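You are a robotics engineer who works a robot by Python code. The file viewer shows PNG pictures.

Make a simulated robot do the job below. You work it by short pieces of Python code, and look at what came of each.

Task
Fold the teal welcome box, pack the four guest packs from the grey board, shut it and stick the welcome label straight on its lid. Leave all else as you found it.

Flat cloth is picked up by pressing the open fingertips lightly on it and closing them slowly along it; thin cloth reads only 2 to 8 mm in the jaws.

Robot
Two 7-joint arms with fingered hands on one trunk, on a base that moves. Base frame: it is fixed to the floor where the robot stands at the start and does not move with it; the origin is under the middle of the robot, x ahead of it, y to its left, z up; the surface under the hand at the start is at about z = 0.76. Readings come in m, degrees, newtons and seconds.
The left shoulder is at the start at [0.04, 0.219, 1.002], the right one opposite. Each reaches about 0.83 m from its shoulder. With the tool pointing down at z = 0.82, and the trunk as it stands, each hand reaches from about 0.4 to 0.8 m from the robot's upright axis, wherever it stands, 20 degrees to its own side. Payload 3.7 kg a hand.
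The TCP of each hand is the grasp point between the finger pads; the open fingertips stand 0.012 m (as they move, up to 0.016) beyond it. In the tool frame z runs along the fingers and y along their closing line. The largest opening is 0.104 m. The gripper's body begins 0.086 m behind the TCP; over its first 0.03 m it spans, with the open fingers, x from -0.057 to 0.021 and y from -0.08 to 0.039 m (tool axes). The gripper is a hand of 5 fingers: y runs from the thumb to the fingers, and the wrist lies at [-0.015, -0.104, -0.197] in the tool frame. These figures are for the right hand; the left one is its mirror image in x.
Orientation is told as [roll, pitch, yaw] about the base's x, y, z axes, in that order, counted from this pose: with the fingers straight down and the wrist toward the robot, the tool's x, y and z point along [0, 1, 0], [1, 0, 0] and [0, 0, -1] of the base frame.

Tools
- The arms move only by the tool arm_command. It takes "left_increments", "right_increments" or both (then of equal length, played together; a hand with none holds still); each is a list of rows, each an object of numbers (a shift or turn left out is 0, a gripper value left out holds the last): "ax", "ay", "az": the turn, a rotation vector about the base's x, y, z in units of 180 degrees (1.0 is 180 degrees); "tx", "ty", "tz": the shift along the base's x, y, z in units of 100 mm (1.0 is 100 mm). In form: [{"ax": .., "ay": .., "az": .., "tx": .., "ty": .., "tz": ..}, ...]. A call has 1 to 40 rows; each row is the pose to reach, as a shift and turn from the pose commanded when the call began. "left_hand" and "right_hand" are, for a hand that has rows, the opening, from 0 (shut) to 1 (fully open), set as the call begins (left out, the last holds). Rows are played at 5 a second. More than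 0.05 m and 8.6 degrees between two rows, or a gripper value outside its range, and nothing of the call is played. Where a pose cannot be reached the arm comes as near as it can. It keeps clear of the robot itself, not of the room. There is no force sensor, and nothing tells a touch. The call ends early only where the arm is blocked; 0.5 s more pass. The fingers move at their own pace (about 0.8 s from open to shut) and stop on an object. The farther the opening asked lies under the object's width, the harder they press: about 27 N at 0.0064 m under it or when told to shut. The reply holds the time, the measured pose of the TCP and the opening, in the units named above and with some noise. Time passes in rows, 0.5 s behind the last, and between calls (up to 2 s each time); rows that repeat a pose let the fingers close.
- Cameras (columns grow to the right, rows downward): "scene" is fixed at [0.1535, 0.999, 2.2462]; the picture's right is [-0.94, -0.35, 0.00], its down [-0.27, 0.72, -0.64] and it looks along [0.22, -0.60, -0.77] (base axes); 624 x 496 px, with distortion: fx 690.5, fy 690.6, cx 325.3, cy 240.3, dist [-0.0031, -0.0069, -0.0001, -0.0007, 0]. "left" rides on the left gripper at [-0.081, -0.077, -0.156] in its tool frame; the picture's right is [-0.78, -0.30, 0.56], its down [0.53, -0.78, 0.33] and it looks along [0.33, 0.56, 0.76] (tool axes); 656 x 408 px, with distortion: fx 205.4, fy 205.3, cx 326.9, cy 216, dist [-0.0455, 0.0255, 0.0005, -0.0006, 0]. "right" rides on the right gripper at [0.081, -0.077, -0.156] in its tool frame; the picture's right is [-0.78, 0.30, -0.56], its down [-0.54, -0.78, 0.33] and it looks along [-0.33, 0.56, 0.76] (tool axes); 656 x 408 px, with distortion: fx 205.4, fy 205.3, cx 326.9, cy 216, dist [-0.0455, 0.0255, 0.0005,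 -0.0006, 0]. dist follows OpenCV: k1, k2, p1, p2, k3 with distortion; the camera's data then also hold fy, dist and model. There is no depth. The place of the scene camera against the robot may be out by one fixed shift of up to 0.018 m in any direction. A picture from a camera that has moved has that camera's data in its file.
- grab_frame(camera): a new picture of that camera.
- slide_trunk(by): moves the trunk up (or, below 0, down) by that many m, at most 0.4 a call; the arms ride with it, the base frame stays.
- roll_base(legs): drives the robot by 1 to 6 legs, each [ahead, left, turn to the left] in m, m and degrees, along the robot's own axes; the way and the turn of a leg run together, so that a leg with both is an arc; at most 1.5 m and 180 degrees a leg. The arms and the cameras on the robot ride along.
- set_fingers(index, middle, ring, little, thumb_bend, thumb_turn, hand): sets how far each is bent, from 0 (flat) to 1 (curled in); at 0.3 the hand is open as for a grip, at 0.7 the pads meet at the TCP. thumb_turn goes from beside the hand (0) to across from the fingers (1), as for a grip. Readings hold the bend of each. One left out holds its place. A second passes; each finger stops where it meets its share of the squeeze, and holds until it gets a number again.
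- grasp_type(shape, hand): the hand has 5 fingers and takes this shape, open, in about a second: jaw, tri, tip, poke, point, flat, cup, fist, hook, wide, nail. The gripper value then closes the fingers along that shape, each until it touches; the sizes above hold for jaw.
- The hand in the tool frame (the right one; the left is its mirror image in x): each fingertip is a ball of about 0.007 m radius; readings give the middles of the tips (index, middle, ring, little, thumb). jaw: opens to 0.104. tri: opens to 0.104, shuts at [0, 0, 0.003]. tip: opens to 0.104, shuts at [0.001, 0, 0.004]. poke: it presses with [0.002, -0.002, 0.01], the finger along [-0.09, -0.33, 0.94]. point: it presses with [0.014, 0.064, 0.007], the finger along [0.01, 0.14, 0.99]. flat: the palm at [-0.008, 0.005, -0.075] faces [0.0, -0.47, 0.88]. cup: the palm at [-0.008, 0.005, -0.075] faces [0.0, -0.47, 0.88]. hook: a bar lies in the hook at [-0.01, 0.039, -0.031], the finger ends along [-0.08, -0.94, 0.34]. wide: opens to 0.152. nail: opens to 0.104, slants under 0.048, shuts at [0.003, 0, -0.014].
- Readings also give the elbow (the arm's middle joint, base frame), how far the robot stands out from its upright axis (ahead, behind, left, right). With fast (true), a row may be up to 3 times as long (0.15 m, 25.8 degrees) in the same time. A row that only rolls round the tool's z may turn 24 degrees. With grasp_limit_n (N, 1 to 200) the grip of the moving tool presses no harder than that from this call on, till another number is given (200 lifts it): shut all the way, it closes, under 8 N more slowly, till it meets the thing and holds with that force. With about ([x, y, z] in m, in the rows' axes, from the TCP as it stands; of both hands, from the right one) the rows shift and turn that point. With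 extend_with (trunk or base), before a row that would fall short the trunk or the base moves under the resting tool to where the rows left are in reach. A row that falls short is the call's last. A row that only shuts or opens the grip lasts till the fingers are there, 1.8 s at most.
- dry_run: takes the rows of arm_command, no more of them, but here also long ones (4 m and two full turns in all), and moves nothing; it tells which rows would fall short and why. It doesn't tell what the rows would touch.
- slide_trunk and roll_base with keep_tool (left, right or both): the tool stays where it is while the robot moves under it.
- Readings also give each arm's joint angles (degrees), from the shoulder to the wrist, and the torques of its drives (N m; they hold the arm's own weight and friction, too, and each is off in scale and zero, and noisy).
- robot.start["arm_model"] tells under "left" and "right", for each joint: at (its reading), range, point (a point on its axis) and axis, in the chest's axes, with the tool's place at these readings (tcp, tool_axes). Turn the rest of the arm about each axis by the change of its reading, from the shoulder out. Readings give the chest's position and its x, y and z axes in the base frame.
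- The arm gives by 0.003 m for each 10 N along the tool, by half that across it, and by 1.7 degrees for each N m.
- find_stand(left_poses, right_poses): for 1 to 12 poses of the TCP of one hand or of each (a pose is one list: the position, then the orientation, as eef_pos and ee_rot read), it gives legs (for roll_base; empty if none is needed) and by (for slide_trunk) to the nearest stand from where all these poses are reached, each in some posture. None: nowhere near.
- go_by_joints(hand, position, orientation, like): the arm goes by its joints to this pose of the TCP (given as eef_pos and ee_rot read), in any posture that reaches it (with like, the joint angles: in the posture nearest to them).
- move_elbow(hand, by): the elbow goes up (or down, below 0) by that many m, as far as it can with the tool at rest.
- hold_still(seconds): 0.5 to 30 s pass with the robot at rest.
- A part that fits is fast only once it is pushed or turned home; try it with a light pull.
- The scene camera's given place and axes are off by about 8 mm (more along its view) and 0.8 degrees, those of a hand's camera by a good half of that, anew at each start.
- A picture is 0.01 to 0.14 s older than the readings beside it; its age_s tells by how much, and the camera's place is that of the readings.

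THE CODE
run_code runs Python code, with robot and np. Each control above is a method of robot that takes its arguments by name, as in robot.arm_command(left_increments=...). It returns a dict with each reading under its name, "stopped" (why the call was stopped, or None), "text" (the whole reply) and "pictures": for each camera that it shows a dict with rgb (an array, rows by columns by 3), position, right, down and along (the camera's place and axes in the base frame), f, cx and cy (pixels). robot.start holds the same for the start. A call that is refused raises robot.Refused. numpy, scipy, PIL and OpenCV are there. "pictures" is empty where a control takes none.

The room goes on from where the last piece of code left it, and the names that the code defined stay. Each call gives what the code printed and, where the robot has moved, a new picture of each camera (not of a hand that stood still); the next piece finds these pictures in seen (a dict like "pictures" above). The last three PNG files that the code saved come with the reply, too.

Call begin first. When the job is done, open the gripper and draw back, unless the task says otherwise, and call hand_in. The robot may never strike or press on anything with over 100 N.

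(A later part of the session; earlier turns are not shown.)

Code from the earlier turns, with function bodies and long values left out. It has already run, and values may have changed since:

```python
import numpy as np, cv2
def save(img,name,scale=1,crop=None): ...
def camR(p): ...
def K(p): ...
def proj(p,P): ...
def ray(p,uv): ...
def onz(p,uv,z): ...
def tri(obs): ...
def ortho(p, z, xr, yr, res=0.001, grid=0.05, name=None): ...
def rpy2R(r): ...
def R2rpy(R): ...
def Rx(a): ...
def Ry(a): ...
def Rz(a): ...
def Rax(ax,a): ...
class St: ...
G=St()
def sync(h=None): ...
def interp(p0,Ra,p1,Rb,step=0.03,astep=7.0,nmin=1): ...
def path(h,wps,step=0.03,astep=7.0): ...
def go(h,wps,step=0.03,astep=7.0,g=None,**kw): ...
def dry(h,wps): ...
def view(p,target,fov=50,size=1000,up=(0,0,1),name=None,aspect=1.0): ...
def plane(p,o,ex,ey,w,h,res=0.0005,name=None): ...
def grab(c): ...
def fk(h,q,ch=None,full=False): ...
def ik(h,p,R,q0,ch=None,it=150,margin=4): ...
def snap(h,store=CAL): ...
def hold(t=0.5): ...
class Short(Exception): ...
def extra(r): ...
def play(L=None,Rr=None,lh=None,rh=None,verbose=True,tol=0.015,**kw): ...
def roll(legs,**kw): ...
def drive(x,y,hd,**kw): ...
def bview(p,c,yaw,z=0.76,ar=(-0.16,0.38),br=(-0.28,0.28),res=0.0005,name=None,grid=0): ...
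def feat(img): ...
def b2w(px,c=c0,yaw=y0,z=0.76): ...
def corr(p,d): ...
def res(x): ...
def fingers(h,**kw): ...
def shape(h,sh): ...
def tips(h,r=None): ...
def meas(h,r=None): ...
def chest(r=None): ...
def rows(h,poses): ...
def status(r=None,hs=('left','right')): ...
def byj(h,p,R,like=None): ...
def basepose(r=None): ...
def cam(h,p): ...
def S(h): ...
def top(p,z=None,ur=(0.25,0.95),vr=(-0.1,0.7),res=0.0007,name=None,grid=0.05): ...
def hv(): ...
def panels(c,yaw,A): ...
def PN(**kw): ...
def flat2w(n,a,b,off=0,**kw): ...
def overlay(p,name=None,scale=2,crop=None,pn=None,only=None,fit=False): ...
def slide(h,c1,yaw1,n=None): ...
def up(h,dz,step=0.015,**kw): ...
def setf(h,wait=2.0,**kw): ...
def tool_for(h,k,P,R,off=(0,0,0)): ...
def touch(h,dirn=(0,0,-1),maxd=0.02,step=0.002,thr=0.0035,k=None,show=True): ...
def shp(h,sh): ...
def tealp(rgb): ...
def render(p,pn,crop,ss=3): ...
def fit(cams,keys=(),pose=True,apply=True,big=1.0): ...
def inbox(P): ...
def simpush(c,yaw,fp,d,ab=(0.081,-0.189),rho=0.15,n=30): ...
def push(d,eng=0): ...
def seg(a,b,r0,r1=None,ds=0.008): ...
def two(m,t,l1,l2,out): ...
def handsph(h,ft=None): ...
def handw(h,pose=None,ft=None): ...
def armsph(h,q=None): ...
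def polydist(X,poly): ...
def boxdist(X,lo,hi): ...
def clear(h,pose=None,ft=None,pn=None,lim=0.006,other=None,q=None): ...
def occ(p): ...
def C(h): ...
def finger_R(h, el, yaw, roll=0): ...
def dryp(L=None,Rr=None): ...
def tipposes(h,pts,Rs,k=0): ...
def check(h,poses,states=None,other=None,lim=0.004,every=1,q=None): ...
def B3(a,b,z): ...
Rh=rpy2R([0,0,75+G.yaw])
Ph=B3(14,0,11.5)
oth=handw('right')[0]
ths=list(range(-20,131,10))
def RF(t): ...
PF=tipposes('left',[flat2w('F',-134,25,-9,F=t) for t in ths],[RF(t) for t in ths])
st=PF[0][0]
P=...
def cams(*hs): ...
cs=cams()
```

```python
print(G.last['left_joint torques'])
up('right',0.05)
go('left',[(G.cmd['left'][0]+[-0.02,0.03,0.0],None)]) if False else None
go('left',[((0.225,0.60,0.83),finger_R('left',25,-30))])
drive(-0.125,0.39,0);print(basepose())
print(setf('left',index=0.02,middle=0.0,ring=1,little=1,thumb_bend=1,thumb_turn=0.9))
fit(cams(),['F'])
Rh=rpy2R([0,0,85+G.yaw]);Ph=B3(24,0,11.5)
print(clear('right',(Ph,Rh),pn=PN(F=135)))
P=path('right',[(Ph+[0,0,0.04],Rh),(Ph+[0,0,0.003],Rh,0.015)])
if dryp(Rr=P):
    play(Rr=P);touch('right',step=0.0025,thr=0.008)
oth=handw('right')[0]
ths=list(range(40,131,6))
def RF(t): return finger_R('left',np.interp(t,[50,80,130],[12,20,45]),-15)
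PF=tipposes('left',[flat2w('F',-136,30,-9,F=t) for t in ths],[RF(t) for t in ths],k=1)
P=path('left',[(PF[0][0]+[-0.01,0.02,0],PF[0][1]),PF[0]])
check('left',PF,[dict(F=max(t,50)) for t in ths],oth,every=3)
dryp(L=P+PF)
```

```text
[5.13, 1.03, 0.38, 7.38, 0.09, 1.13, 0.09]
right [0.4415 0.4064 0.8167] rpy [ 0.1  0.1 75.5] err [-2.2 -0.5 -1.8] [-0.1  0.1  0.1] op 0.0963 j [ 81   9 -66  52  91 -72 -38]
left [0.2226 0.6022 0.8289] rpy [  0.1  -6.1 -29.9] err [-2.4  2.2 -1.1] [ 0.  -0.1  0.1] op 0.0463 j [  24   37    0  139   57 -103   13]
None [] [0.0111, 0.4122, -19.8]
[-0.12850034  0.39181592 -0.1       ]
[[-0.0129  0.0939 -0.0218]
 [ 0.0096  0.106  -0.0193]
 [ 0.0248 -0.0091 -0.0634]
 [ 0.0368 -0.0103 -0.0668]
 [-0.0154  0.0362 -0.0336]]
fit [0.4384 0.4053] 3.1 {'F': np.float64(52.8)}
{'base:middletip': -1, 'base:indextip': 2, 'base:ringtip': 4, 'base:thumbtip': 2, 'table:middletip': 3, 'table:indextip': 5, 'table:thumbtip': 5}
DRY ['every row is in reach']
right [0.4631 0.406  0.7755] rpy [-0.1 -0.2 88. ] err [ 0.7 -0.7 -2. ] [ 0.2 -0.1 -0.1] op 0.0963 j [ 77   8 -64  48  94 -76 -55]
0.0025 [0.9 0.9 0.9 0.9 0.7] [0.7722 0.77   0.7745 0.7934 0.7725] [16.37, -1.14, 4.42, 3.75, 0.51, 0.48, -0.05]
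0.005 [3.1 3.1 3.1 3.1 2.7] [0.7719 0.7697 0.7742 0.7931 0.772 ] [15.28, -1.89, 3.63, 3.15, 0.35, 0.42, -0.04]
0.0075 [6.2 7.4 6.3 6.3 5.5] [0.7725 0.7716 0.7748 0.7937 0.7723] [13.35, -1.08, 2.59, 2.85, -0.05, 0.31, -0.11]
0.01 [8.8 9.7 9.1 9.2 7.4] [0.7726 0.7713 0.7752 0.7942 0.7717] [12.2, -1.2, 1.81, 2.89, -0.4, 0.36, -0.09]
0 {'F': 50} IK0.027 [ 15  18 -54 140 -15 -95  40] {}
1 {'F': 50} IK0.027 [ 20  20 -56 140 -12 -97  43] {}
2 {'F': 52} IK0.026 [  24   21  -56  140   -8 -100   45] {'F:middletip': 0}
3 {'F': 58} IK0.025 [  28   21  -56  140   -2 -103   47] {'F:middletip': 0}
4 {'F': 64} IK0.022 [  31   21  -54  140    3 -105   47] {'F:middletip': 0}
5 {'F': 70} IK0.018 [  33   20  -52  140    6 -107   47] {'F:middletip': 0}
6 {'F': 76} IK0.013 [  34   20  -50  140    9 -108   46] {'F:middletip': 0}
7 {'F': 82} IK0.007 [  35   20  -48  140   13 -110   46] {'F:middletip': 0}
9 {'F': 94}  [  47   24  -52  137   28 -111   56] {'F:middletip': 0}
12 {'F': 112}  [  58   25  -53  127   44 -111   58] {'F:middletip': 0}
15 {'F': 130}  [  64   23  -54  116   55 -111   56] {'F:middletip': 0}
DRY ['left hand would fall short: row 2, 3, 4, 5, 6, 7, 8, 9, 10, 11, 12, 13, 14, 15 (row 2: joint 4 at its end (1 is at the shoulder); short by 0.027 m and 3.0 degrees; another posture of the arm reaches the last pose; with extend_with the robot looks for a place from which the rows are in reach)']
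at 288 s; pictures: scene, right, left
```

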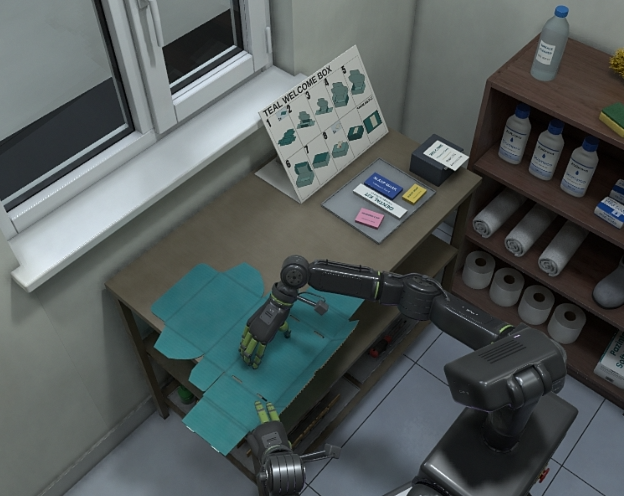

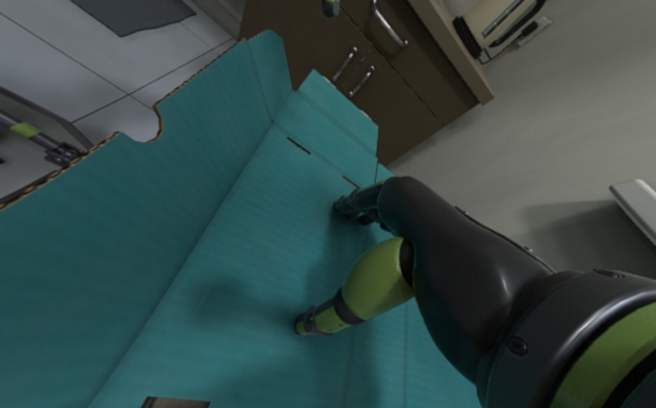

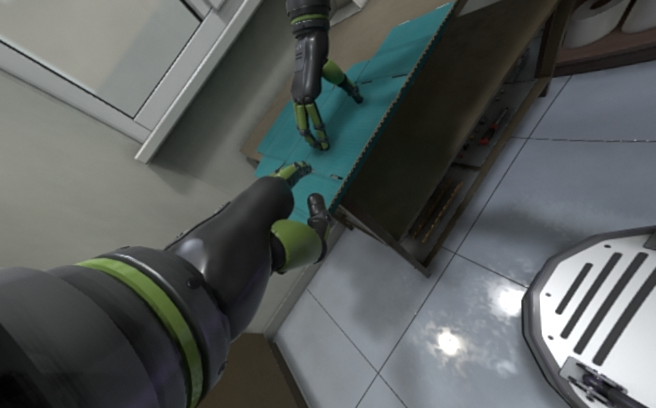

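```python
def trunk(by,keep=None):
    old={h:(G.cmd[h],meas(h)) for h in('left','right')}
    r=robot.slide_trunk(by=float(by),**(dict(keep_tool=keep) if keep else {}));G.last=r;print(r['stopped'],extra(r),r['chest position'],r['trunk travel left (down, up)'])
    sync();status()
up('right',0.03)
trunk(0.08,'right')
P=path('right',[(Ph+[0,0,0.003],Rh,0.015)])
def RF(t): return finger_R('left',np.interp(t,[50,80,130],[3,15,45]),-20)
PF=tipposes('left',[flat2w('F',-136,30,-9,F=t) for t in ths],[RF(t) for t in ths],k=1)
PL=path('left',[(PF[0][0]+[0.0,0.13,0.0],PF[0][1]),(PF[0][0]+[-0.008,0.02,0],PF[0][1]),PF[0]])
check('left',PL,None,oth,every=3,lim=0.01)
check('left',PF,[dict(F=max(t,50)) for t in ths],oth,every=3)
dryp(L=PL+PF);dryp(Rr=P)
```

```text
right [0.4643 0.4061 0.7962] rpy [-0.1 -0.1 88.1] err [ 1.9 -0.6 -1.3] [ 0.1 -0.1 -0. ] op 0.095 j [ 79   8 -63  47  94 -78 -54]
None [] [0.0152, 0.4119, 1.0811] [-0.321, 0.15]
left [0.2566 0.6038 0.9085] rpy [  0.1  -6.1 -29.9] err [0. 0. 0.] [0. 0. 0.] op 0.0445 j [  24   37    0  139   58 -103   13]
right [0.4641 0.4057 0.7961] rpy [-0.1 -0.1 88.1] err [0. 0. 0.] [0. 0. 0.] op 0.0949 j [ 72   7 -66  44  94 -71 -60]
0  IK0.009 [  16   31    4  140   51 -101    7] {}
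1  IK0.016 [   9   20    9  140   45 -100   -5] {}
2  IK0.019 [  2   7  15 140  39 -97 -19] {}
3  IK0.017 [ -4  -7  22 140  35 -93 -35] {}
4  IK0.010 [ -9 -19  26 140  34 -86 -48] {}
6   [-25 -18  21 135  43 -62 -55] {'eFL:middletip': 8}
9   [-33 -19   0 135  26 -48 -47] {}
11   [-33 -19 -11 132  12 -43 -38] {}
0 {'F': 50}  [-23  11 -27 133 -13 -43  12] {}
3 {'F': 58}  [-18  10 -28 135 -10 -54  10] {'F:middletip': 0}
6 {'F': 76}  [ -8   7 -27 137  -5 -73   8] {'F:middletip': 0}
9 {'F': 94}  [  5   2 -25 135  -1 -94   6] {'F:middletip': 0}
12 {'F': 112}  [  18   -1  -24  128    4 -111    7] {'F:middletip': 0}
15 {'F': 130}  [  43   18  -42  117   36 -111   36] {'F:middletip': 0}
DRY ['every row is in reach']
DRY ['every row is in reach']
at 295 s; pictures: scene, right, left
```

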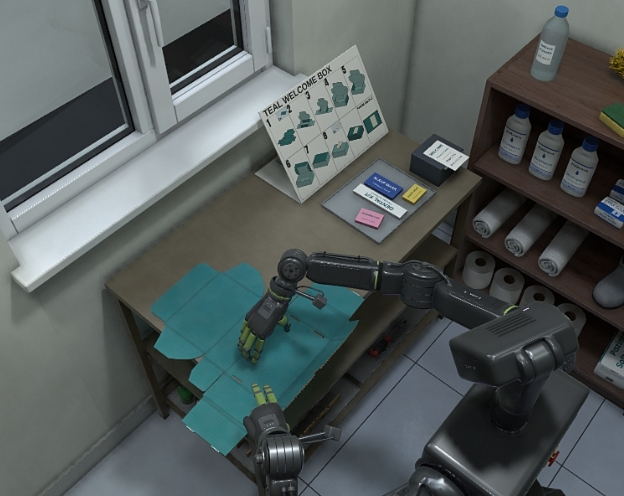

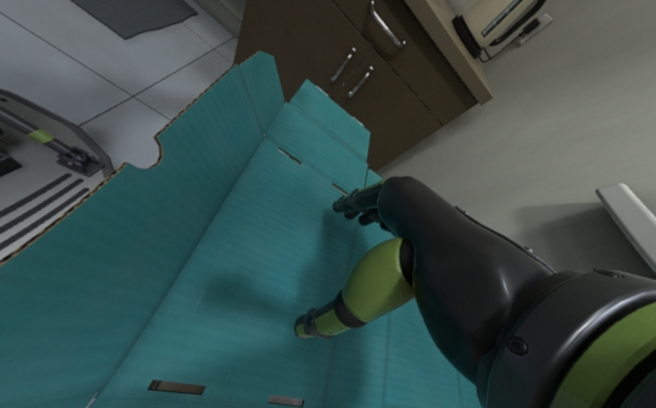

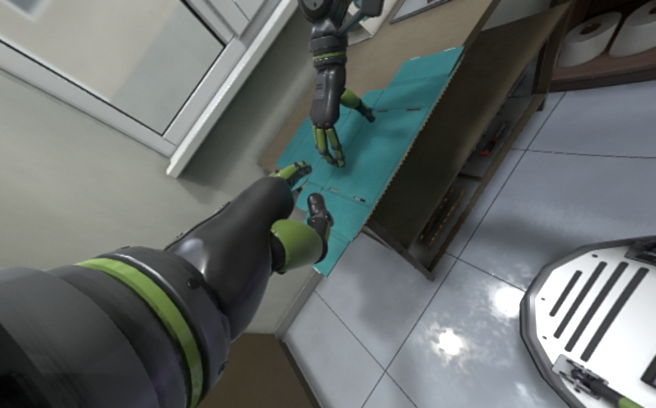

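```python
play(L=PL)
play(Rr=path('right',[(Ph+[0,0,-0.002],Rh,0.01),(Ph+[0,0,-0.013],Rh,0.004)]),tol=0.02)
print(G.last['right_joint torques'],G.last['right_fingertips'])
play(L=PF[1:10]);G.A['F']=92
print(G.last['left_joint torques'],G.last['left_fingertips'][:2]);fit(cams(),['F'])
PF=tipposes('left',[flat2w('F',-136,30,-9,F=t) for t in ths],[RF(t) for t in ths],k=1)
play(L=PF[10:]);G.A['F']=125
cs=cams();fit(cs,['F']);print(G.last['left_joint torques'],G.last['left_fingertips'][:2])
overlay(cs[2],'a.png')
play(L=PF[::-1][1:10])
G.A['F']=95
cs=cams();fit(cs,['F'],big=2);overlay(cs[2],'b.png');overlay(cs[0],'c.png',fit=True);print(inbox(tips('left')[:2]))
```

```text
NOTE ['left hand out of reach, approached as far as the arm can: row 3 (row 3: joint 4 at its end (1 is at the shoulder); short by 0.017 m and 2.0 degrees)']
STOPPED None ['left']
left [0.248  0.5954 0.8467] rpy [  0.4 -13.4 -27. ] err [ 21.1 147.1 118.5] [ 6.2 13.2 -6.8] op 0.0445 j [  1  37   2 144  44 -82   9]
right [0.4641 0.4063 0.7965] rpy [-0.1 -0.1 88.1] err [-0.   0.6  0.4] [0. 0. 0.] op 0.0949 j [ 72   6 -66  44  94 -71 -60]
Traceback (most recent call last):
  File "code36", line 2, in <module>
    play(L=PL)
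    ~~~~^^^^^^
  File "code9", line 28, in play
    raise Short()
Short
at 299 s; pictures: scene, left
```

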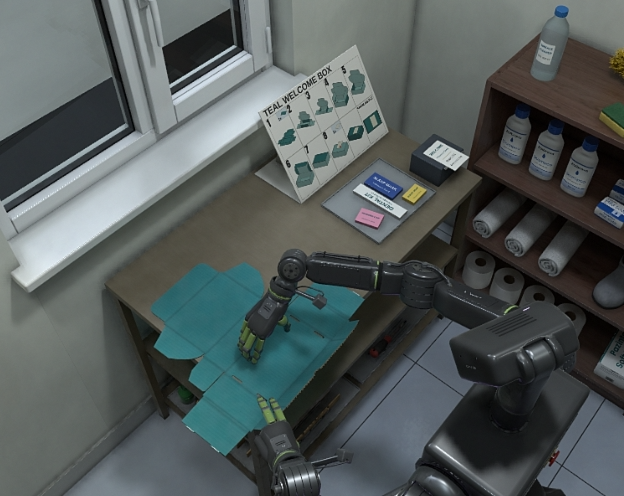

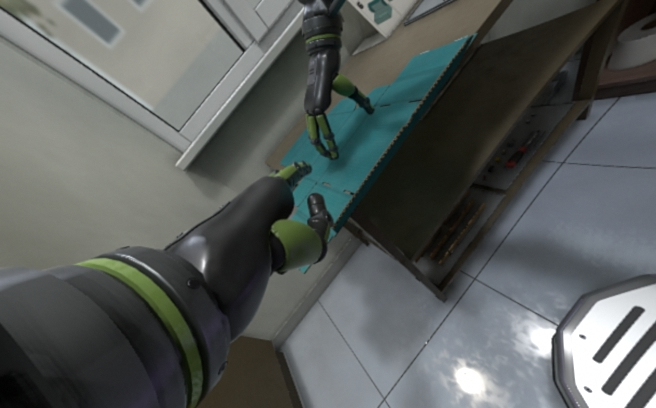

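```python
trunk(0.05,'both')
def feas(h,poses,q=None):
    q=np.array(G.last[h+'_joint angles'] if q is None else q);w=0
    for ps in poses:
        q,e=ik(h,ps[0],ps[1],q,margin=2);w=max(w,e)
    return w
PL=path('left',[(PF[0][0]+[0.0,0.15,0.0],PF[0][1]),(PF[0][0]+[-0.008,0.02,0],PF[0][1]),PF[0]])
check('left',PL,None,oth,every=3,lim=0.01);print(feas('left',PL+PF),feas('right',[(Ph+[0,0,-0.013],Rh)]))
```

```text
None [] [0.0147, 0.4126, 1.1326] [-0.371, 0.1]
left [0.2477 0.5953 0.8469] rpy [  0.4 -13.4 -27. ] err [0. 0. 0.] [0. 0. 0.] op 0.0447 j [ -8  34   1 140  38 -73   3]
right [0.4642 0.4061 0.7962] rpy [-0.1 -0.1 88.1] err [0. 0. 0.] [0. 0. 0.] op 0.0949 j [ 69   4 -66  37  94 -68 -66]
0   [-15  31   1 139  34 -64  -1] {}
3   [-30  25   0 129  30 -35 -11] {'eFL:middletip': -3, 'eFL:middle': 5}
6   [-32  13  -6 126  22 -29 -15] {}
9   [-32  -1 -14 125   9 -30 -19] {}
10   [-31  -5 -15 123   6 -31 -20] {}
0.00024583709368390514 0.00016809406738794525
at 303 s; pictures: scene
```

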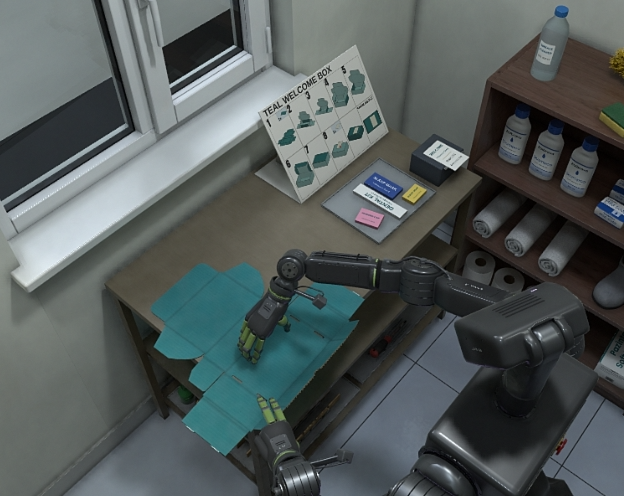

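```python
PL=path('left',[(PF[0][0]+[-0.015,0.17,0.08],finger_R('left',10,-25)),(PF[0][0]+[-0.018,0.16,0.0],PF[0][1]),(PF[0][0]+[-0.012,0.02,0],PF[0][1]),PF[0]])
check('left',PL,None,oth,every=2,lim=0.01)
assert feas('left',PL+PF)<0.002
play(L=PL)
play(Rr=path('right',[(Ph+[0,0,-0.002],Rh,0.01),(Ph+[0,0,-0.012],Rh,0.004)]),tol=0.02)
print(G.last['right_joint torques'],G.last['right_fingertips'])
play(L=PF[1:10]);G.A['F']=92
print(G.last['left_joint torques'],G.last['left_fingertips'][:2]);fit(cams(),['F'])
PF=tipposes('left',[flat2w('F',-136,30,-9,F=t) for t in ths],[RF(t) for t in ths],k=1)
play(L=PF[10:]);G.A['F']=125
cs=cams();fit(cs,['F']);print(G.last['left_joint torques'],G.last['left_fingertips'][:2])
overlay(cs[2],'a.png')
play(L=PF[::-1][1:10])
G.A['F']=95
cs=cams();fit(cs,['F'],big=2);overlay(cs[2],'b.png');overlay(cs[0],'c.png',fit=True);print(inbox(tips('left')[:2]))
```

```text
0  IK0.003 [-20  29   7 140  40 -63  -7] {}
2   [-34  24   9 136  41 -43 -18] {}
4   [-37  21   3 126  42 -25 -26] {}
6   [-35   9  -2 127  31 -30 -27] {}
8   [-34  -1  -8 127  21 -31 -29] {}
10   [-32 -10 -12 123  13 -32 -31] {}
left [0.2261 0.4483 0.7269] rpy [ -0.1 -27.5 -19.6] err [-0.8  0.  -1.3] [0.1 0.5 0.4] op 0.0447 j [-29   1 -19 123  -2 -31  -7]
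right [0.4614 0.4063 0.7722] rpy [-0.4 -1.4 88.1] err [-0.9 -0.3  9.7] [ 1.4 -0.4 -0. ] op 0.0939 j [ 67   2 -65  32  94 -66 -72]
[10.4, -1.5, 0.3, 2.43, -0.69, 0.39, -0.12] [[0.0057, 0.0564, 0.0022], [-0.0095, 0.0576, 0.0024], [-0.0282, 0.0594, 0.0], [-0.0428, 0.0568, -0.0189], [0.0012, -0.0594, 0.0007]]
left [0.2571 0.4565 0.7912] rpy [  0.   -7.5 -20. ] err [-1.5 -0.6 -0.1] [ 0.   0.1 -0. ] op 0.0445 j [ -1   6 -26 130  -1 -82   8]
[7.47, -1.67, -0.3, 6.96, -0.17, 1.49, 0.12] [[-0.0129, 0.0939, -0.0218], [0.0099, 0.1084, -0.022]]
fit [0.4387 0.4061] 2.6 {'F': np.float64(94.3)}
left [0.2891 0.4611 0.8241] rpy [  0.1  12.8 -20.3] err [-0.1 -1.6  3.9] [-0.3 -1.2 -0.3] op 0.0409 j [  25    6  -28  115   14 -110   16]
fit [0.4385 0.4065] 2.5 {'F': np.float64(126.5)}
[9.2, 0.05, 1.41, 3.26, -0.37, -0.12, 0.13] [[-0.0108, 0.0891, -0.0155], [0.0078, 0.1094, -0.0224]]
left [0.2443 0.4539 0.7686] rpy [  0.  -17.7 -20.1] err [-1.2 -1.5  2.4] [-0.  -0.1 -0.1] op 0.0467 j [ -5  22 -37 130  -8 -62  27]
fit [0.3755 0.4083] 2.6 {'F': np.float64(128.2)}
[[-55.9   8.   60.5]
 [-31.1  28.1  69.7]]
at 325 s; pictures: scene, right, left, a.png, b.png, c.png
```

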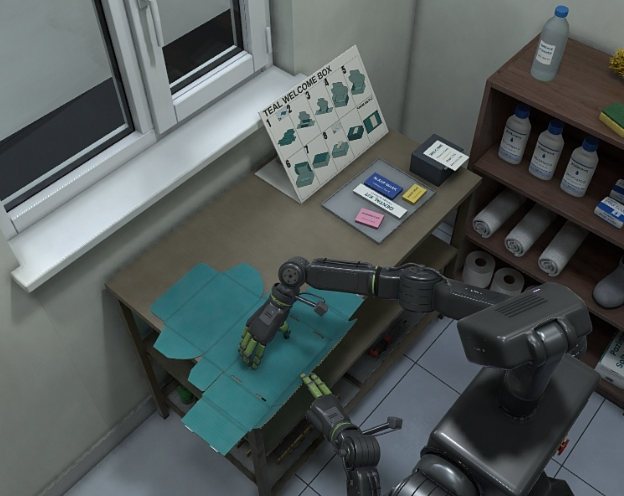

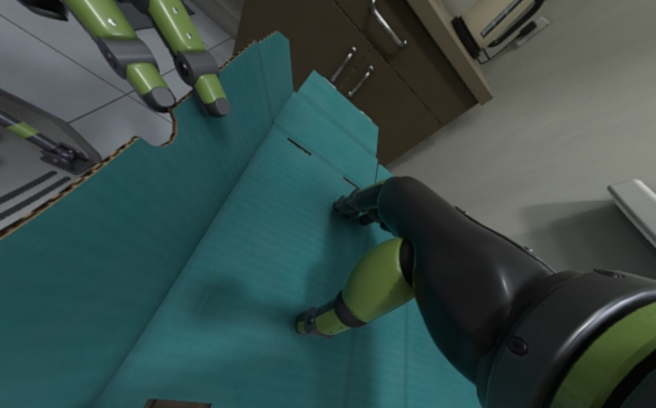

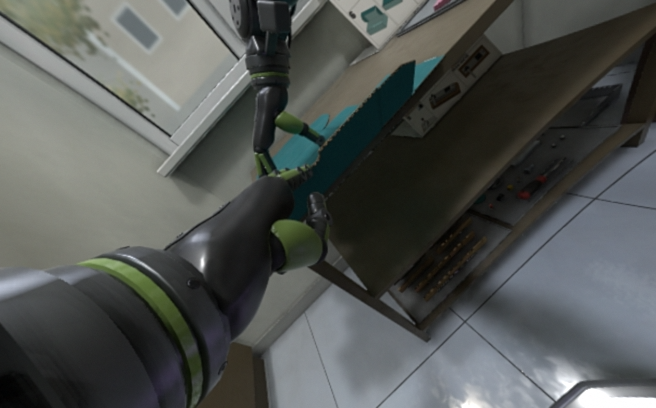

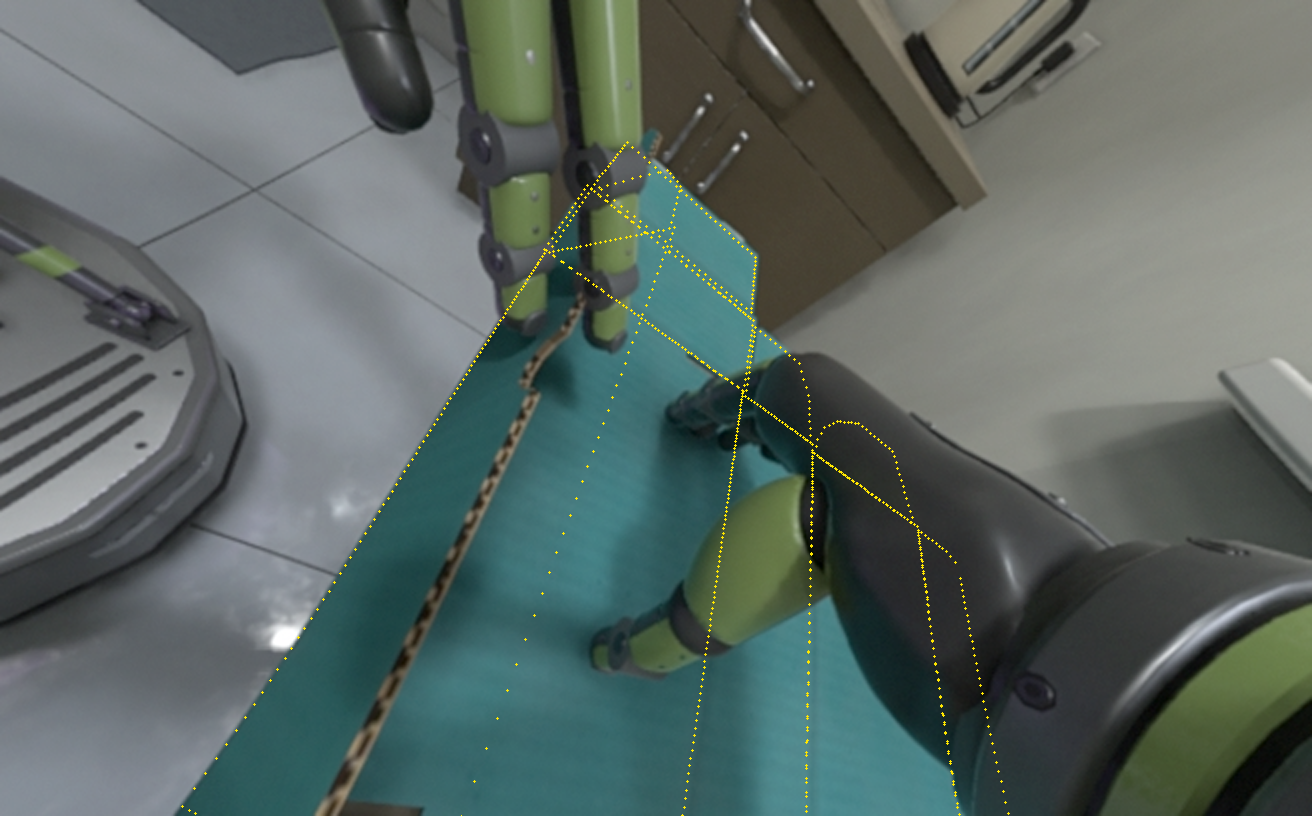

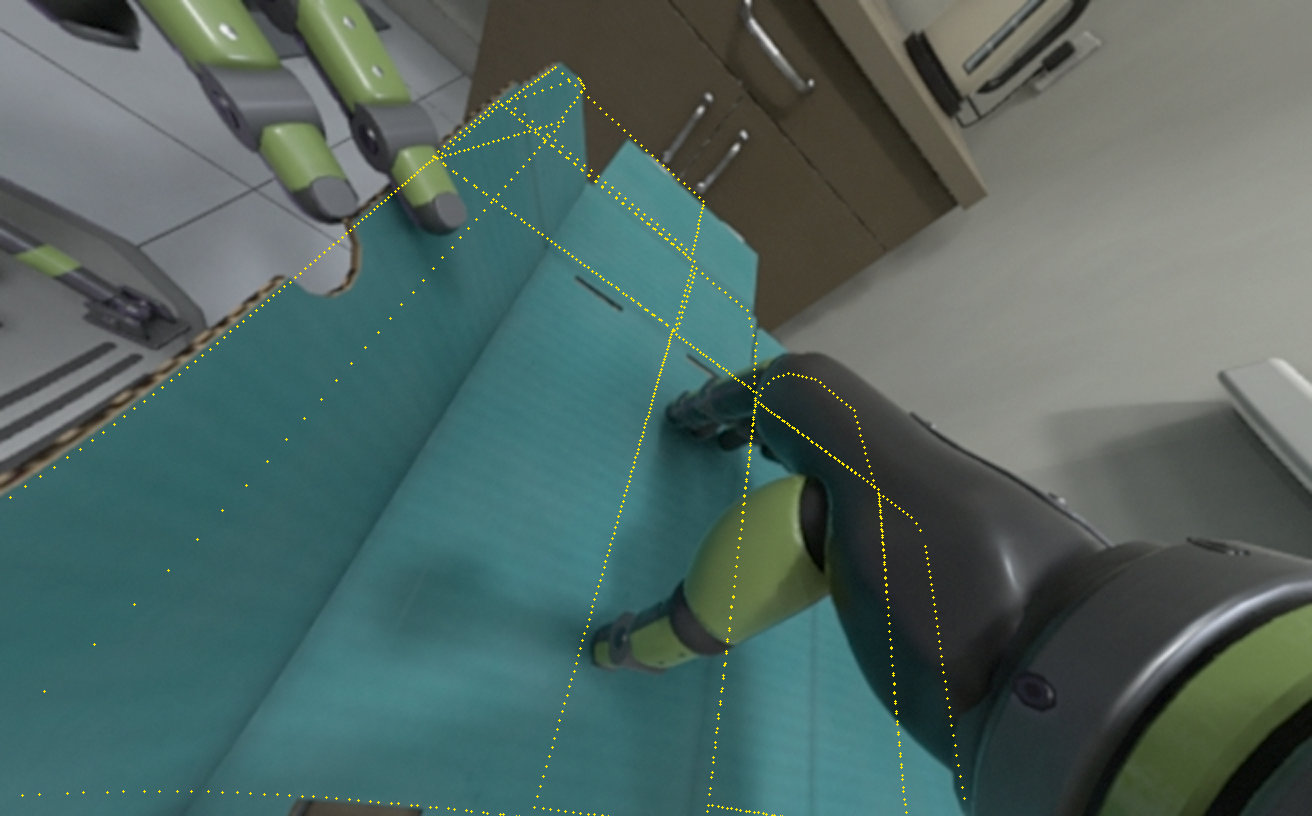

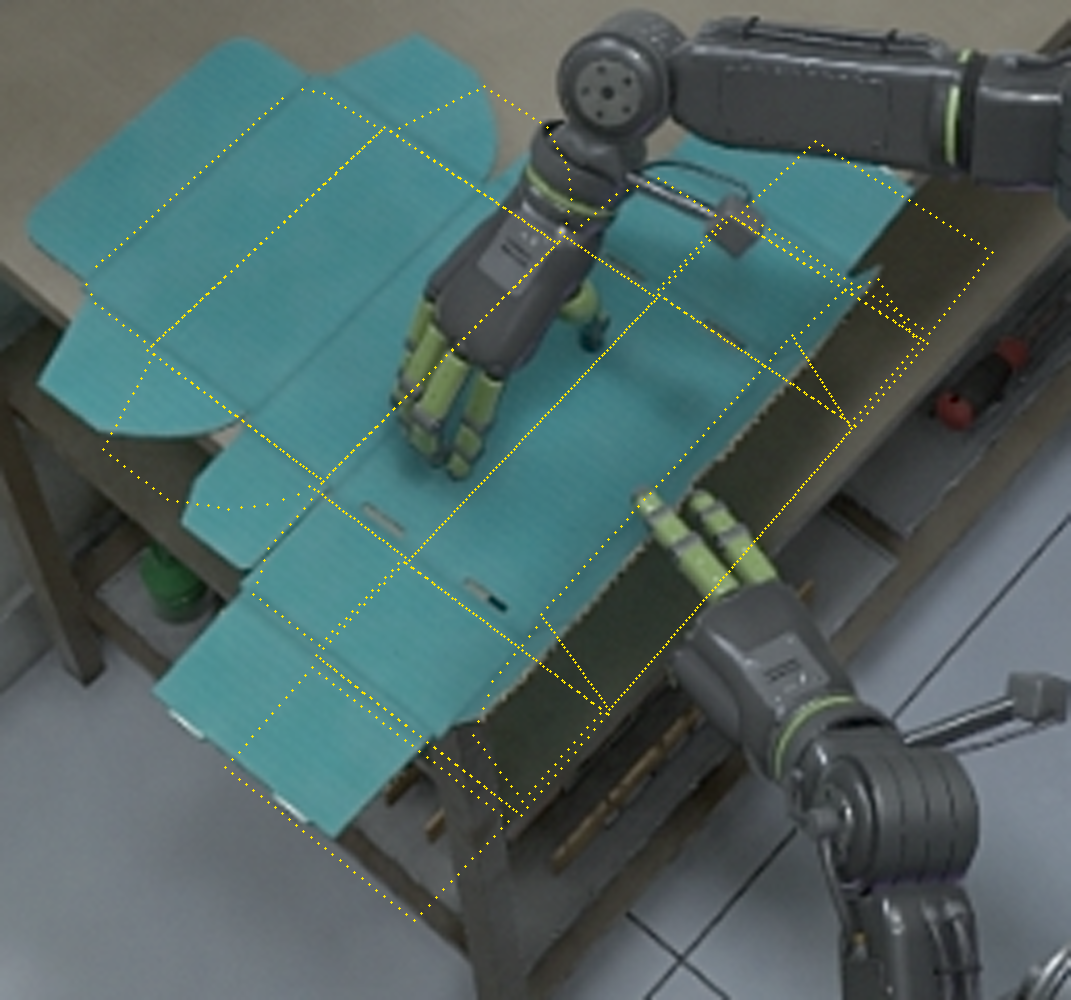

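```python
G.c=np.array([0.4385,0.4065]);G.yaw=2.5
def ang(p,uv,name,ab0,ab1,key=None,rng=(-20,200)):
    key=key or name;best=[]
    for t in np.arange(rng[0],rng[1],0.5):
        a=flat2w(name,*ab0,**{key:t});b=flat2w(name,*ab1,**{key:t});q=proj(p,a+(b-a)*np.linspace(0,1,200)[:,None]);best.append((np.linalg.norm(q-uv,axis=1).min(),t))
    d=np.array(best);loc=[i for i in range(1,len(d)-1) if d[i,0]<=d[i-1,0] and d[i,0]<d[i+1,0] and d[i,0]<3]
    return [(float(d[i,1]),round(float(d[i,0]),1)) for i in loc]
pr=cs[2]
print('held',ang(pr,(430/2,597/2),'F',(-147.5,-112),(-147.5,112)),'now',ang(pr,(150/2,383/2),'F',(-147.5,-112),(-147.5,112)))
print(G.last['left_fingertips'],G.last['left_bend'])
up('left',0.03,step=0.006)
hold(1)
G.A['F']=70;cs=cams();overlay(cs[2],'a.png');print(G.last['left_fingertips'],G.last['left_bend'])
```

```text
held [(105.5, 0.8)] now [(-11.5, 0.9), (62.0, 0.4)]
[[-0.0119, 0.097, -0.0267], [0.0162, 0.1142, -0.0308], [0.0248, -0.0091, -0.0634], [0.0368, -0.0103, -0.0668], [-0.0153, 0.0353, -0.0341]] [0.0, 0.0, 1.0, 1.0, 1.0, 0.96]
left [0.2453 0.4544 0.7977] rpy [  0.1 -17.4 -20.1] err [-0.2 -1.1  1.5] [ 0.2  0.2 -0.1] op 0.0442 j [ -3  21 -36 134  -6 -69  25]
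[[-0.0097, 0.0944, -0.0225], [0.0118, 0.1066, -0.0201], [0.0248, -0.0091, -0.0634], [0.0368, -0.0103, -0.0668], [-0.0153, 0.0353, -0.0341]] [0.02, 0.0, 1.0, 1.0, 1.0, 0.97]
at 332 s; pictures: scene, left, a.png
```

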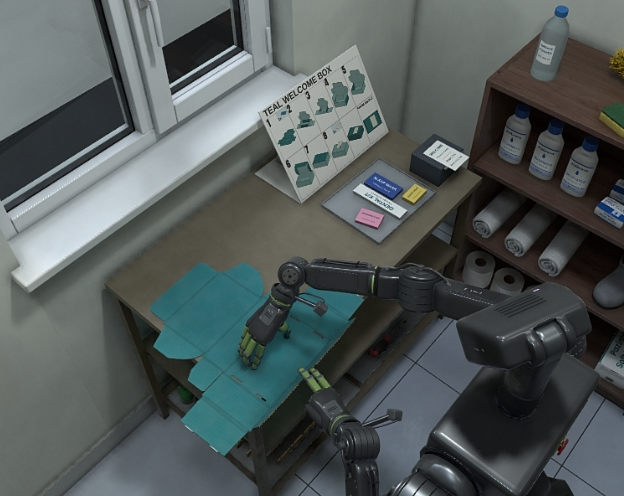

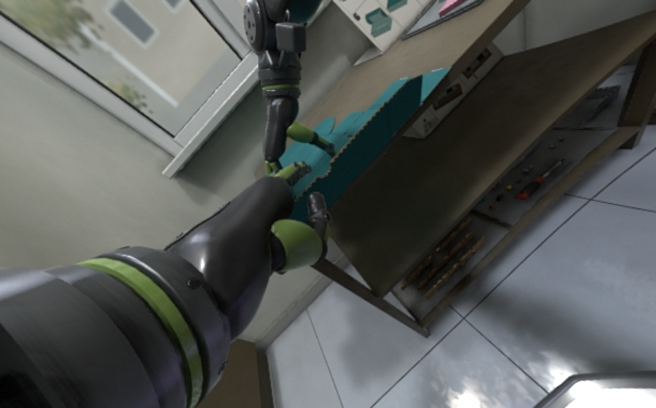

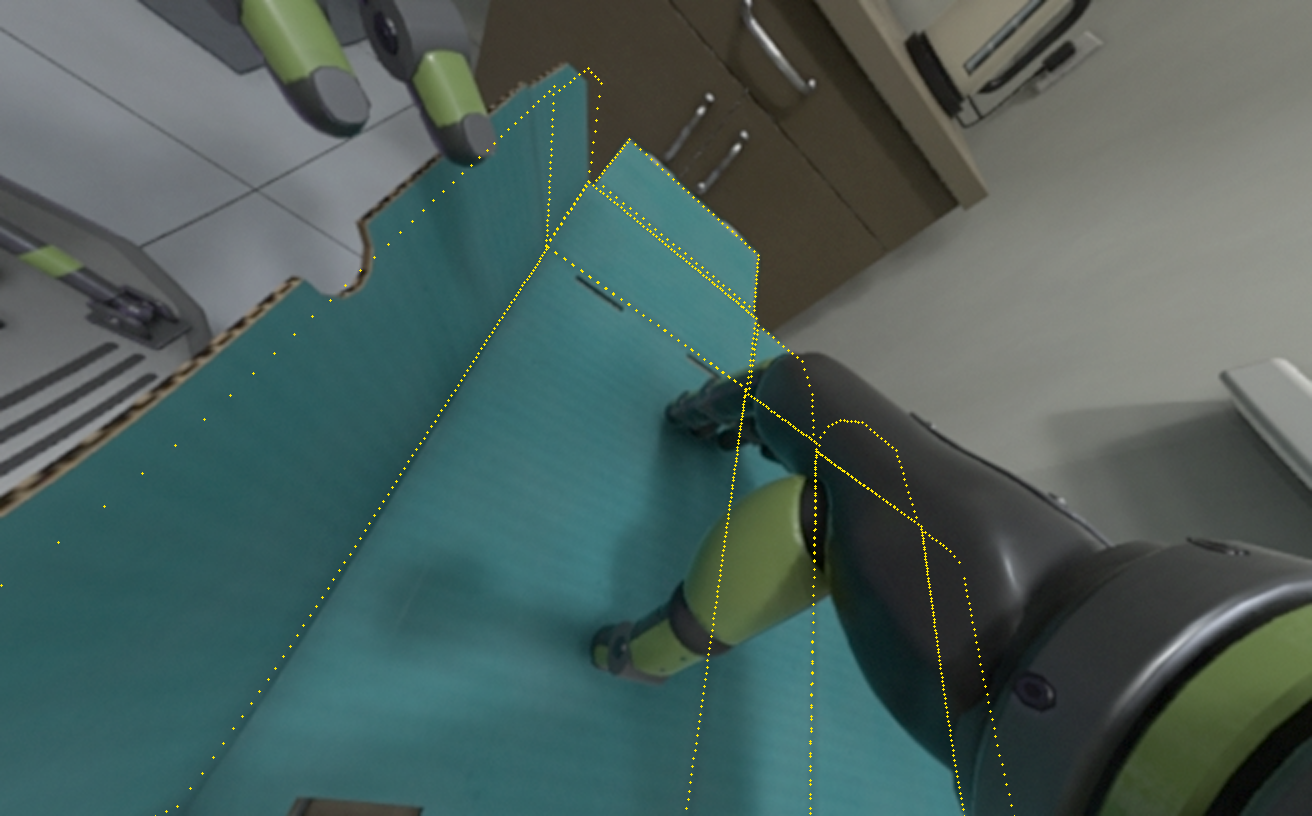

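```python
G.A['F']=64
print(setf('left',index=0.05,middle=1,ring=1,little=1))
ths=list(range(52,143,6))
def RF(t): return finger_R('left',np.interp(t,[50,85,140],[0,5,45]),-15)
PF=tipposes('left',[flat2w('F',-127,10,-9,F=t) for t in ths],[RF(t) for t in ths],k=0)
PL=path('left',[(G.cmd['left'][0]+[-0.02,0,-0.005],finger_R('left',3,-18)),(PF[0][0]+[-0.008,0.0,0.01],PF[0][1]),PF[0]],0.015)
oth=handw('right')[0]
check('left',PL,None,oth,every=2,lim=0.008)
check('left',PF,[dict(F=max(t,64)) for t in ths],oth,every=3)
print(clear('right',pn=PN(F=140)))
print(feas('left',PL+PF))
```

```text
[[-0.0098  0.0913 -0.0187]
 [ 0.01   -0.0067 -0.0581]
 [ 0.0248 -0.0091 -0.0634]
 [ 0.0368 -0.0103 -0.0668]
 [-0.0153  0.0353 -0.0341]]
0   [ -9  22 -37 135 -14 -59  28] {}
2   [-16  20 -36 131 -25 -47  33] {}
4   [-16  17 -36 125 -30 -42  36] {}
6   [-15  14 -35 119 -33 -37  38] {}
0 {'F': 64}  [-15  14 -34 118 -33 -37  38] {}
3 {'F': 70}  [-11  15 -36 121 -26 -45  34] {'F:indextip': 0}
6 {'F': 88}  [ -5  15 -36 122 -19 -54  31] {'F:indextip': 0}
9 {'F': 106}  [  6  12 -35 123  -5 -76  24] {'F:indextip': 0}
12 {'F': 124}  [ 17   7 -32 117   4 -95  20] {'F:indextip': 0}
15 {'F': 142}  [  26    3  -29  107   10 -106   18] {'F:indextip': 0}
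{'base:middletip': -1, 'base:indextip': 1, 'base:ringtip': 4, 'base:thumbtip': -1, 'table:middletip': 2, 'table:indextip': 4, 'table:thumbtip': 2}
0.0002923950746738016
at 341 s; pictures: scene
```

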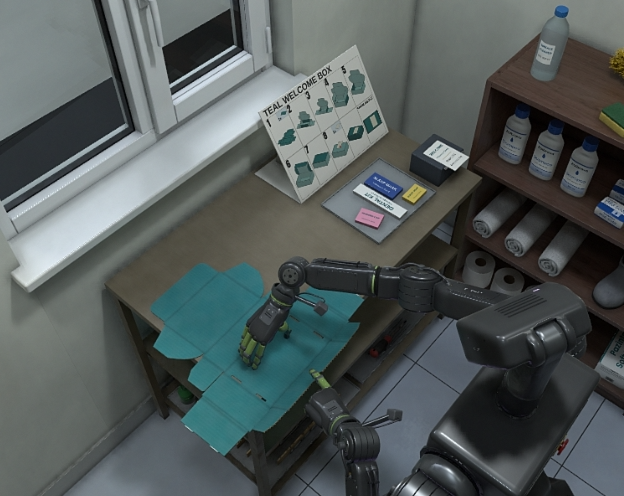

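```python
from scipy.ndimage import map_coordinates
def eang(p,name,ab0,ab1,key=None,rng=(0,180),apply=False):
    key=key or name;f=p['rgb'].astype(np.float32);br=cv2.GaussianBlur((f[...,0]-f[...,2])/(f.sum(2)/3+15),(0,0),0.7);out=[]
    H,W_=br.shape;oc=p.get('occ',np.zeros_like(br))
    for t in np.arange(rng[0],rng[1],0.5):
        a=flat2w(name,*ab0,**{key:t});b=flat2w(name,*ab1,**{key:t});q=proj(p,a+(b-a)*np.linspace(0.05,.95,60)[:,None])
        d=q[-1]-q[0];n=np.array([-d[1],d[0]])/(np.linalg.norm(d)+1e-9)
        ok=(q[:,0]>6)&(q[:,0]<W_-6)&(q[:,1]>6)&(q[:,1]<H-6)
        if ok.sum()<10: continue
        g=lambda Q,im=br:map_coordinates(im,[Q[ok,1],Q[ok,0]],order=1)
        w=1-g(q,oc);sc_=np.clip(g(q)-np.maximum(g(q+5*n),g(q-5*n)),-0.1,0.4)
        out.append(((sc_*w).sum()/max(w.sum(),15),t))
    if not out: return None
    b=max(out)
    if apply:G.A[key]=b[1]
    return float(b[1]),round(float(b[0]),2)
def Fang(h='right',**kw): return eang(C(h),'F',(-147.5,-112),(-147.5,112),**kw)
print('start',Fang())
play(L=PL);play(L=PF[1:10]);print(Fang(),G.last['left_fingertips'][0],G.last['left_joint torques'])
play(L=PF[10:14]);print(Fang(),G.last['left_fingertips'][0],G.last['left_joint torques'])
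pa=C('right');G.A['F']=Fang()[0];overlay(pa,'a.png')
Rn=G.cmd['left'][1]
go('left',[(G.cmd['left'][0]+[-0.03,0,0.012],None,0.006),(G.cmd['left'][0]+[-0.065,0,0.012],finger_R('left',15,-15),0.008)])
print('rest',Fang());hold(3);print('rest',Fang(apply=True));overlay(C('right'),'b.png');print(inbox(tips('left')[0]))
```

```text
start (10.0, 0.03)
left [0.2622 0.4371 0.7391] rpy [ -0.  -30.5 -15. ] err [ 1.8 -1.8  3.6] [0.1 0.2 0. ] op 0.0405 j [-14  14 -35 119 -32 -38  38]
left [0.2883 0.4439 0.7803] rpy [  0.1 -10.6 -15. ] err [-1.  -1.4  0.2] [0.1 0.1 0. ] op 0.0469 j [  6  12 -35 123  -5 -77  24]
(57.0, 0.09) [-0.0106, 0.0914, -0.0193] [6.97, -0.84, 0.88, 6.82, -0.32, 0.9, 0.04]
left [0.3044 0.4456 0.8045] rpy [  0.    6.1 -15.3] err [ 0.3 -2.4  4. ] [-0.2 -0.6 -0.3] op 0.0422 j [ 25  12 -37 115  13 -98  28]
(73.0, 0.17) [-0.0106, 0.0914, -0.0193] [8.91, 0.53, 1.45, 4.06, -0.45, 0.31, 0.03]
left [0.2383 0.447  0.8148] rpy [  0.  -15.7 -14.9] err [-0.8 -1.   2.3] [0.1 0.3 0.1] op 0.0424 j [  6  23 -46 136 -11 -80  38]
rest (1.5, 0.17)
rest (0.5, 0.17)
[[-122.1   14.8   93.5]]
at 368 s; pictures: scene, left, a.png, b.png
```

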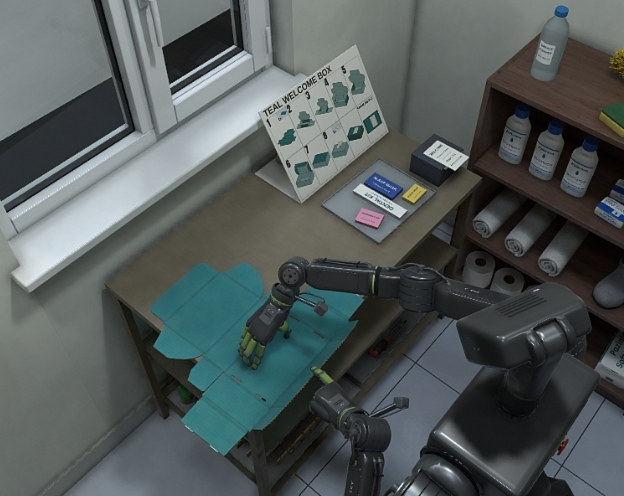

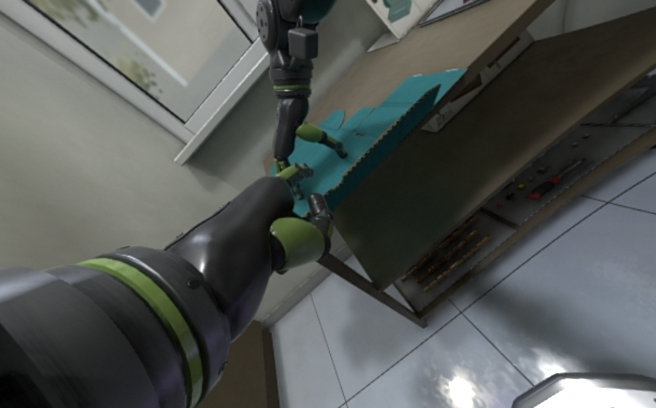

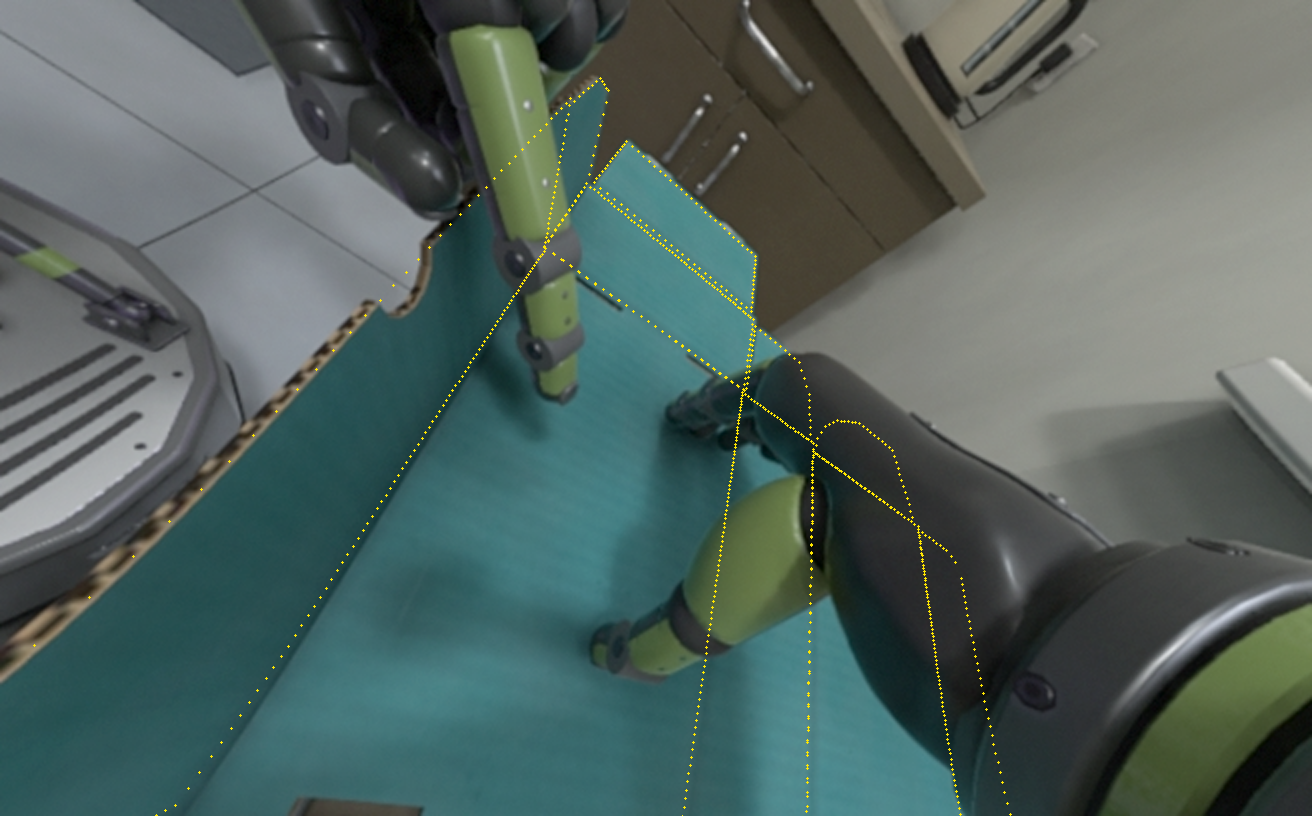

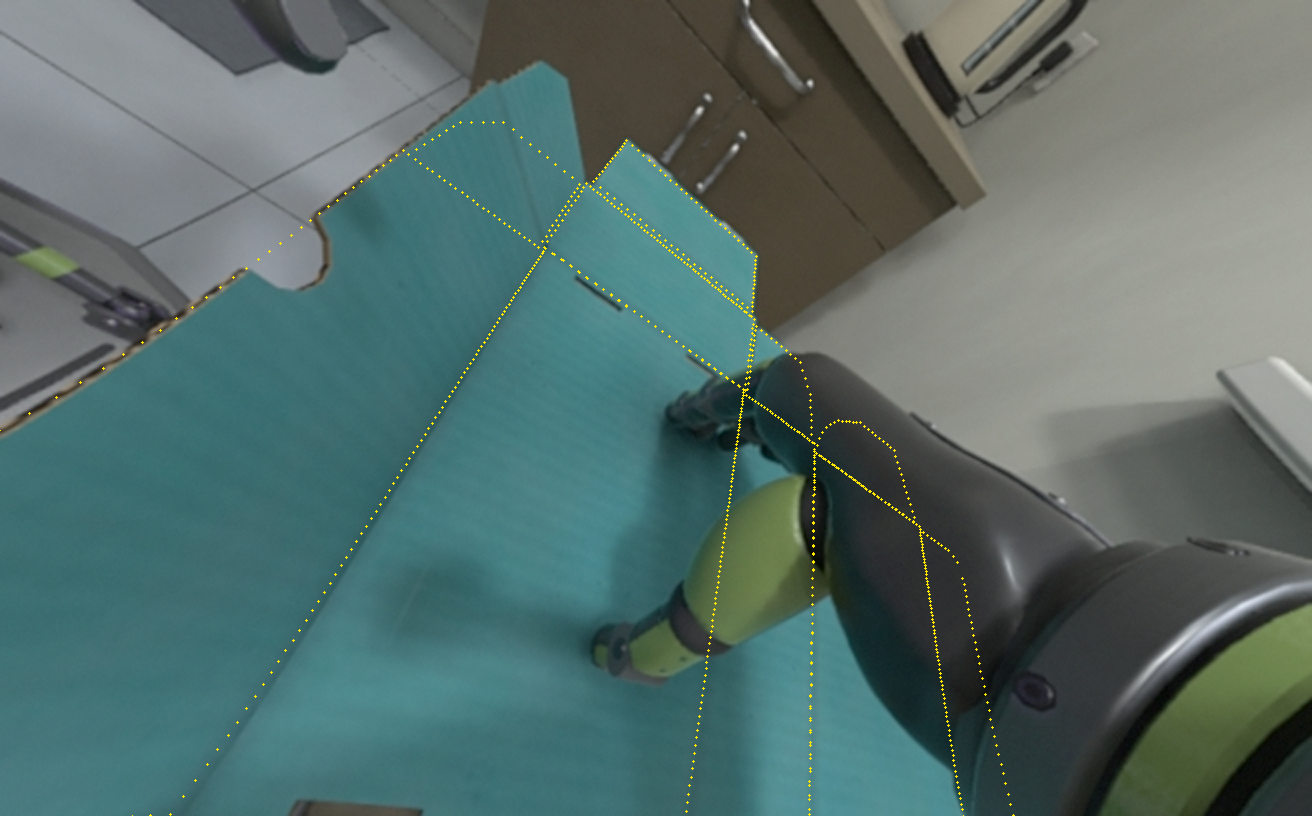

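```python
print(Fang(rng=(35,150),apply=True),Fang('left',rng=(20,150)))
ths=list(range(34,143,6))
def RF(t): return finger_R('left',np.interp(t,[50,85,140],[-3,3,40]),-15)
PF=tipposes('left',[flat2w('F',-129,10,-9,F=t) for t in ths],[RF(t) for t in ths],k=0)
w=tipposes('left',[B3(-142,15,85),B3(-150,12,50),B3(-145,10,25)],[finger_R('left',0,-15),finger_R('left',-3,-15),RF(34)])
PL=path('left',w+[PF[0]],0.012)
check('left',PL,None,oth,every=1,lim=0.008)
print(feas('left',PL+PF))
```

```text
(54.0, 0.1) (50.0, 0.37)
0   [  2  25 -48 135 -19 -71  41] {}
1   [ -3  27 -49 133 -27 -63  46] {}
2   [ -7  27 -49 131 -36 -55  52] {}
3   [ -8  27 -49 129 -39 -52  54] {}
4   [-10  27 -49 127 -42 -50  56] {}
5   [-11  26 -48 125 -45 -47  58] {}
6   [-12  26 -48 123 -49 -45  61] {}
7   [-12  25 -48 121 -50 -44  62] {}
8   [-12  25 -48 119 -51 -42  64] {}
9   [-12  24 -47 117 -52 -41  65] {}
10   [-10  24 -47 116 -51 -41  65] {}
11   [ -9  24 -47 115 -49 -40  65] {}
0.00024266362614663807
at 371 s; pictures: none, as the robot has not moved
```

```python
play(L=PL);print('start',Fang(rng=(35,150)))
play(L=PF[1:11]);print(ths[10],Fang(rng=(60,150)),G.last['left_fingertips'][0],G.last['left_joint torques'])
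play(L=PF[11:17]);print(ths[16],Fang(rng=(60,170),apply=True),G.last['left_fingertips'][0],G.last['left_joint torques'])
pa=C('right');overlay(pa,'a.png')
w=tipposes('left',[B3(-60,10,62),B3(-100,10,68),B3(-135,10,70)],[finger_R('left',25,-15),finger_R('left',12,-15),finger_R('left',5,-15)])
go('left',w,0.008)
print('rest',Fang(rng=(40,150)));hold(3);print('rest',Fang(rng=(40,150),apply=True));overlay(C('right'),'b.png');print(inbox(tips('left')[0]))
```

```text
left [0.2547 0.4391 0.7163] rpy [  0.2 -33.9 -15. ] err [ 1.2  0.9 -1.9] [0.2 0.1 0.1] op 0.0424 j [ -9  24 -46 114 -50 -40  65]
start (51.0, 0.13)
left [0.2861 0.444  0.7638] rpy [  0.1 -22.  -15.2] err [-0.8  0.7 -1.6] [ 0.1 -0.1 -0.2] op 0.0441 j [  7  26 -48 123 -17 -62  46]
94 (94.0, 0.15) [-0.0124, 0.0942, -0.0213] [8.47, -0.3, 2.31, 7.46, -0.67, 1.26, 0.07]
left [0.307  0.4467 0.7951] rpy [  0.1   2.5 -15.3] err [ 0.6 -1.9  0.8] [ 0.2  0.2 -0.3] op 0.0522 j [ 26  18 -43 116  14 -92  34]
130 (76.0, 0.15) [-0.015, 0.103, -0.0341] [10.85, -0.46, 2.47, 5.76, -0.49, 0.61, 0.19]
left [0.2303 0.4441 0.7579] rpy [ -0.  -25.7 -15. ] err [-1.8 -1.1  0.7] [0.1 0.3 0. ] op 0.0539 j [ -4  28 -51 128 -32 -58  52]
rest (62.0, 0.17)
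rest (62.0, 0.17)
[[-136.6    8.3   74.7]]
at 395 s; pictures: scene, left, a.png, b.png
```

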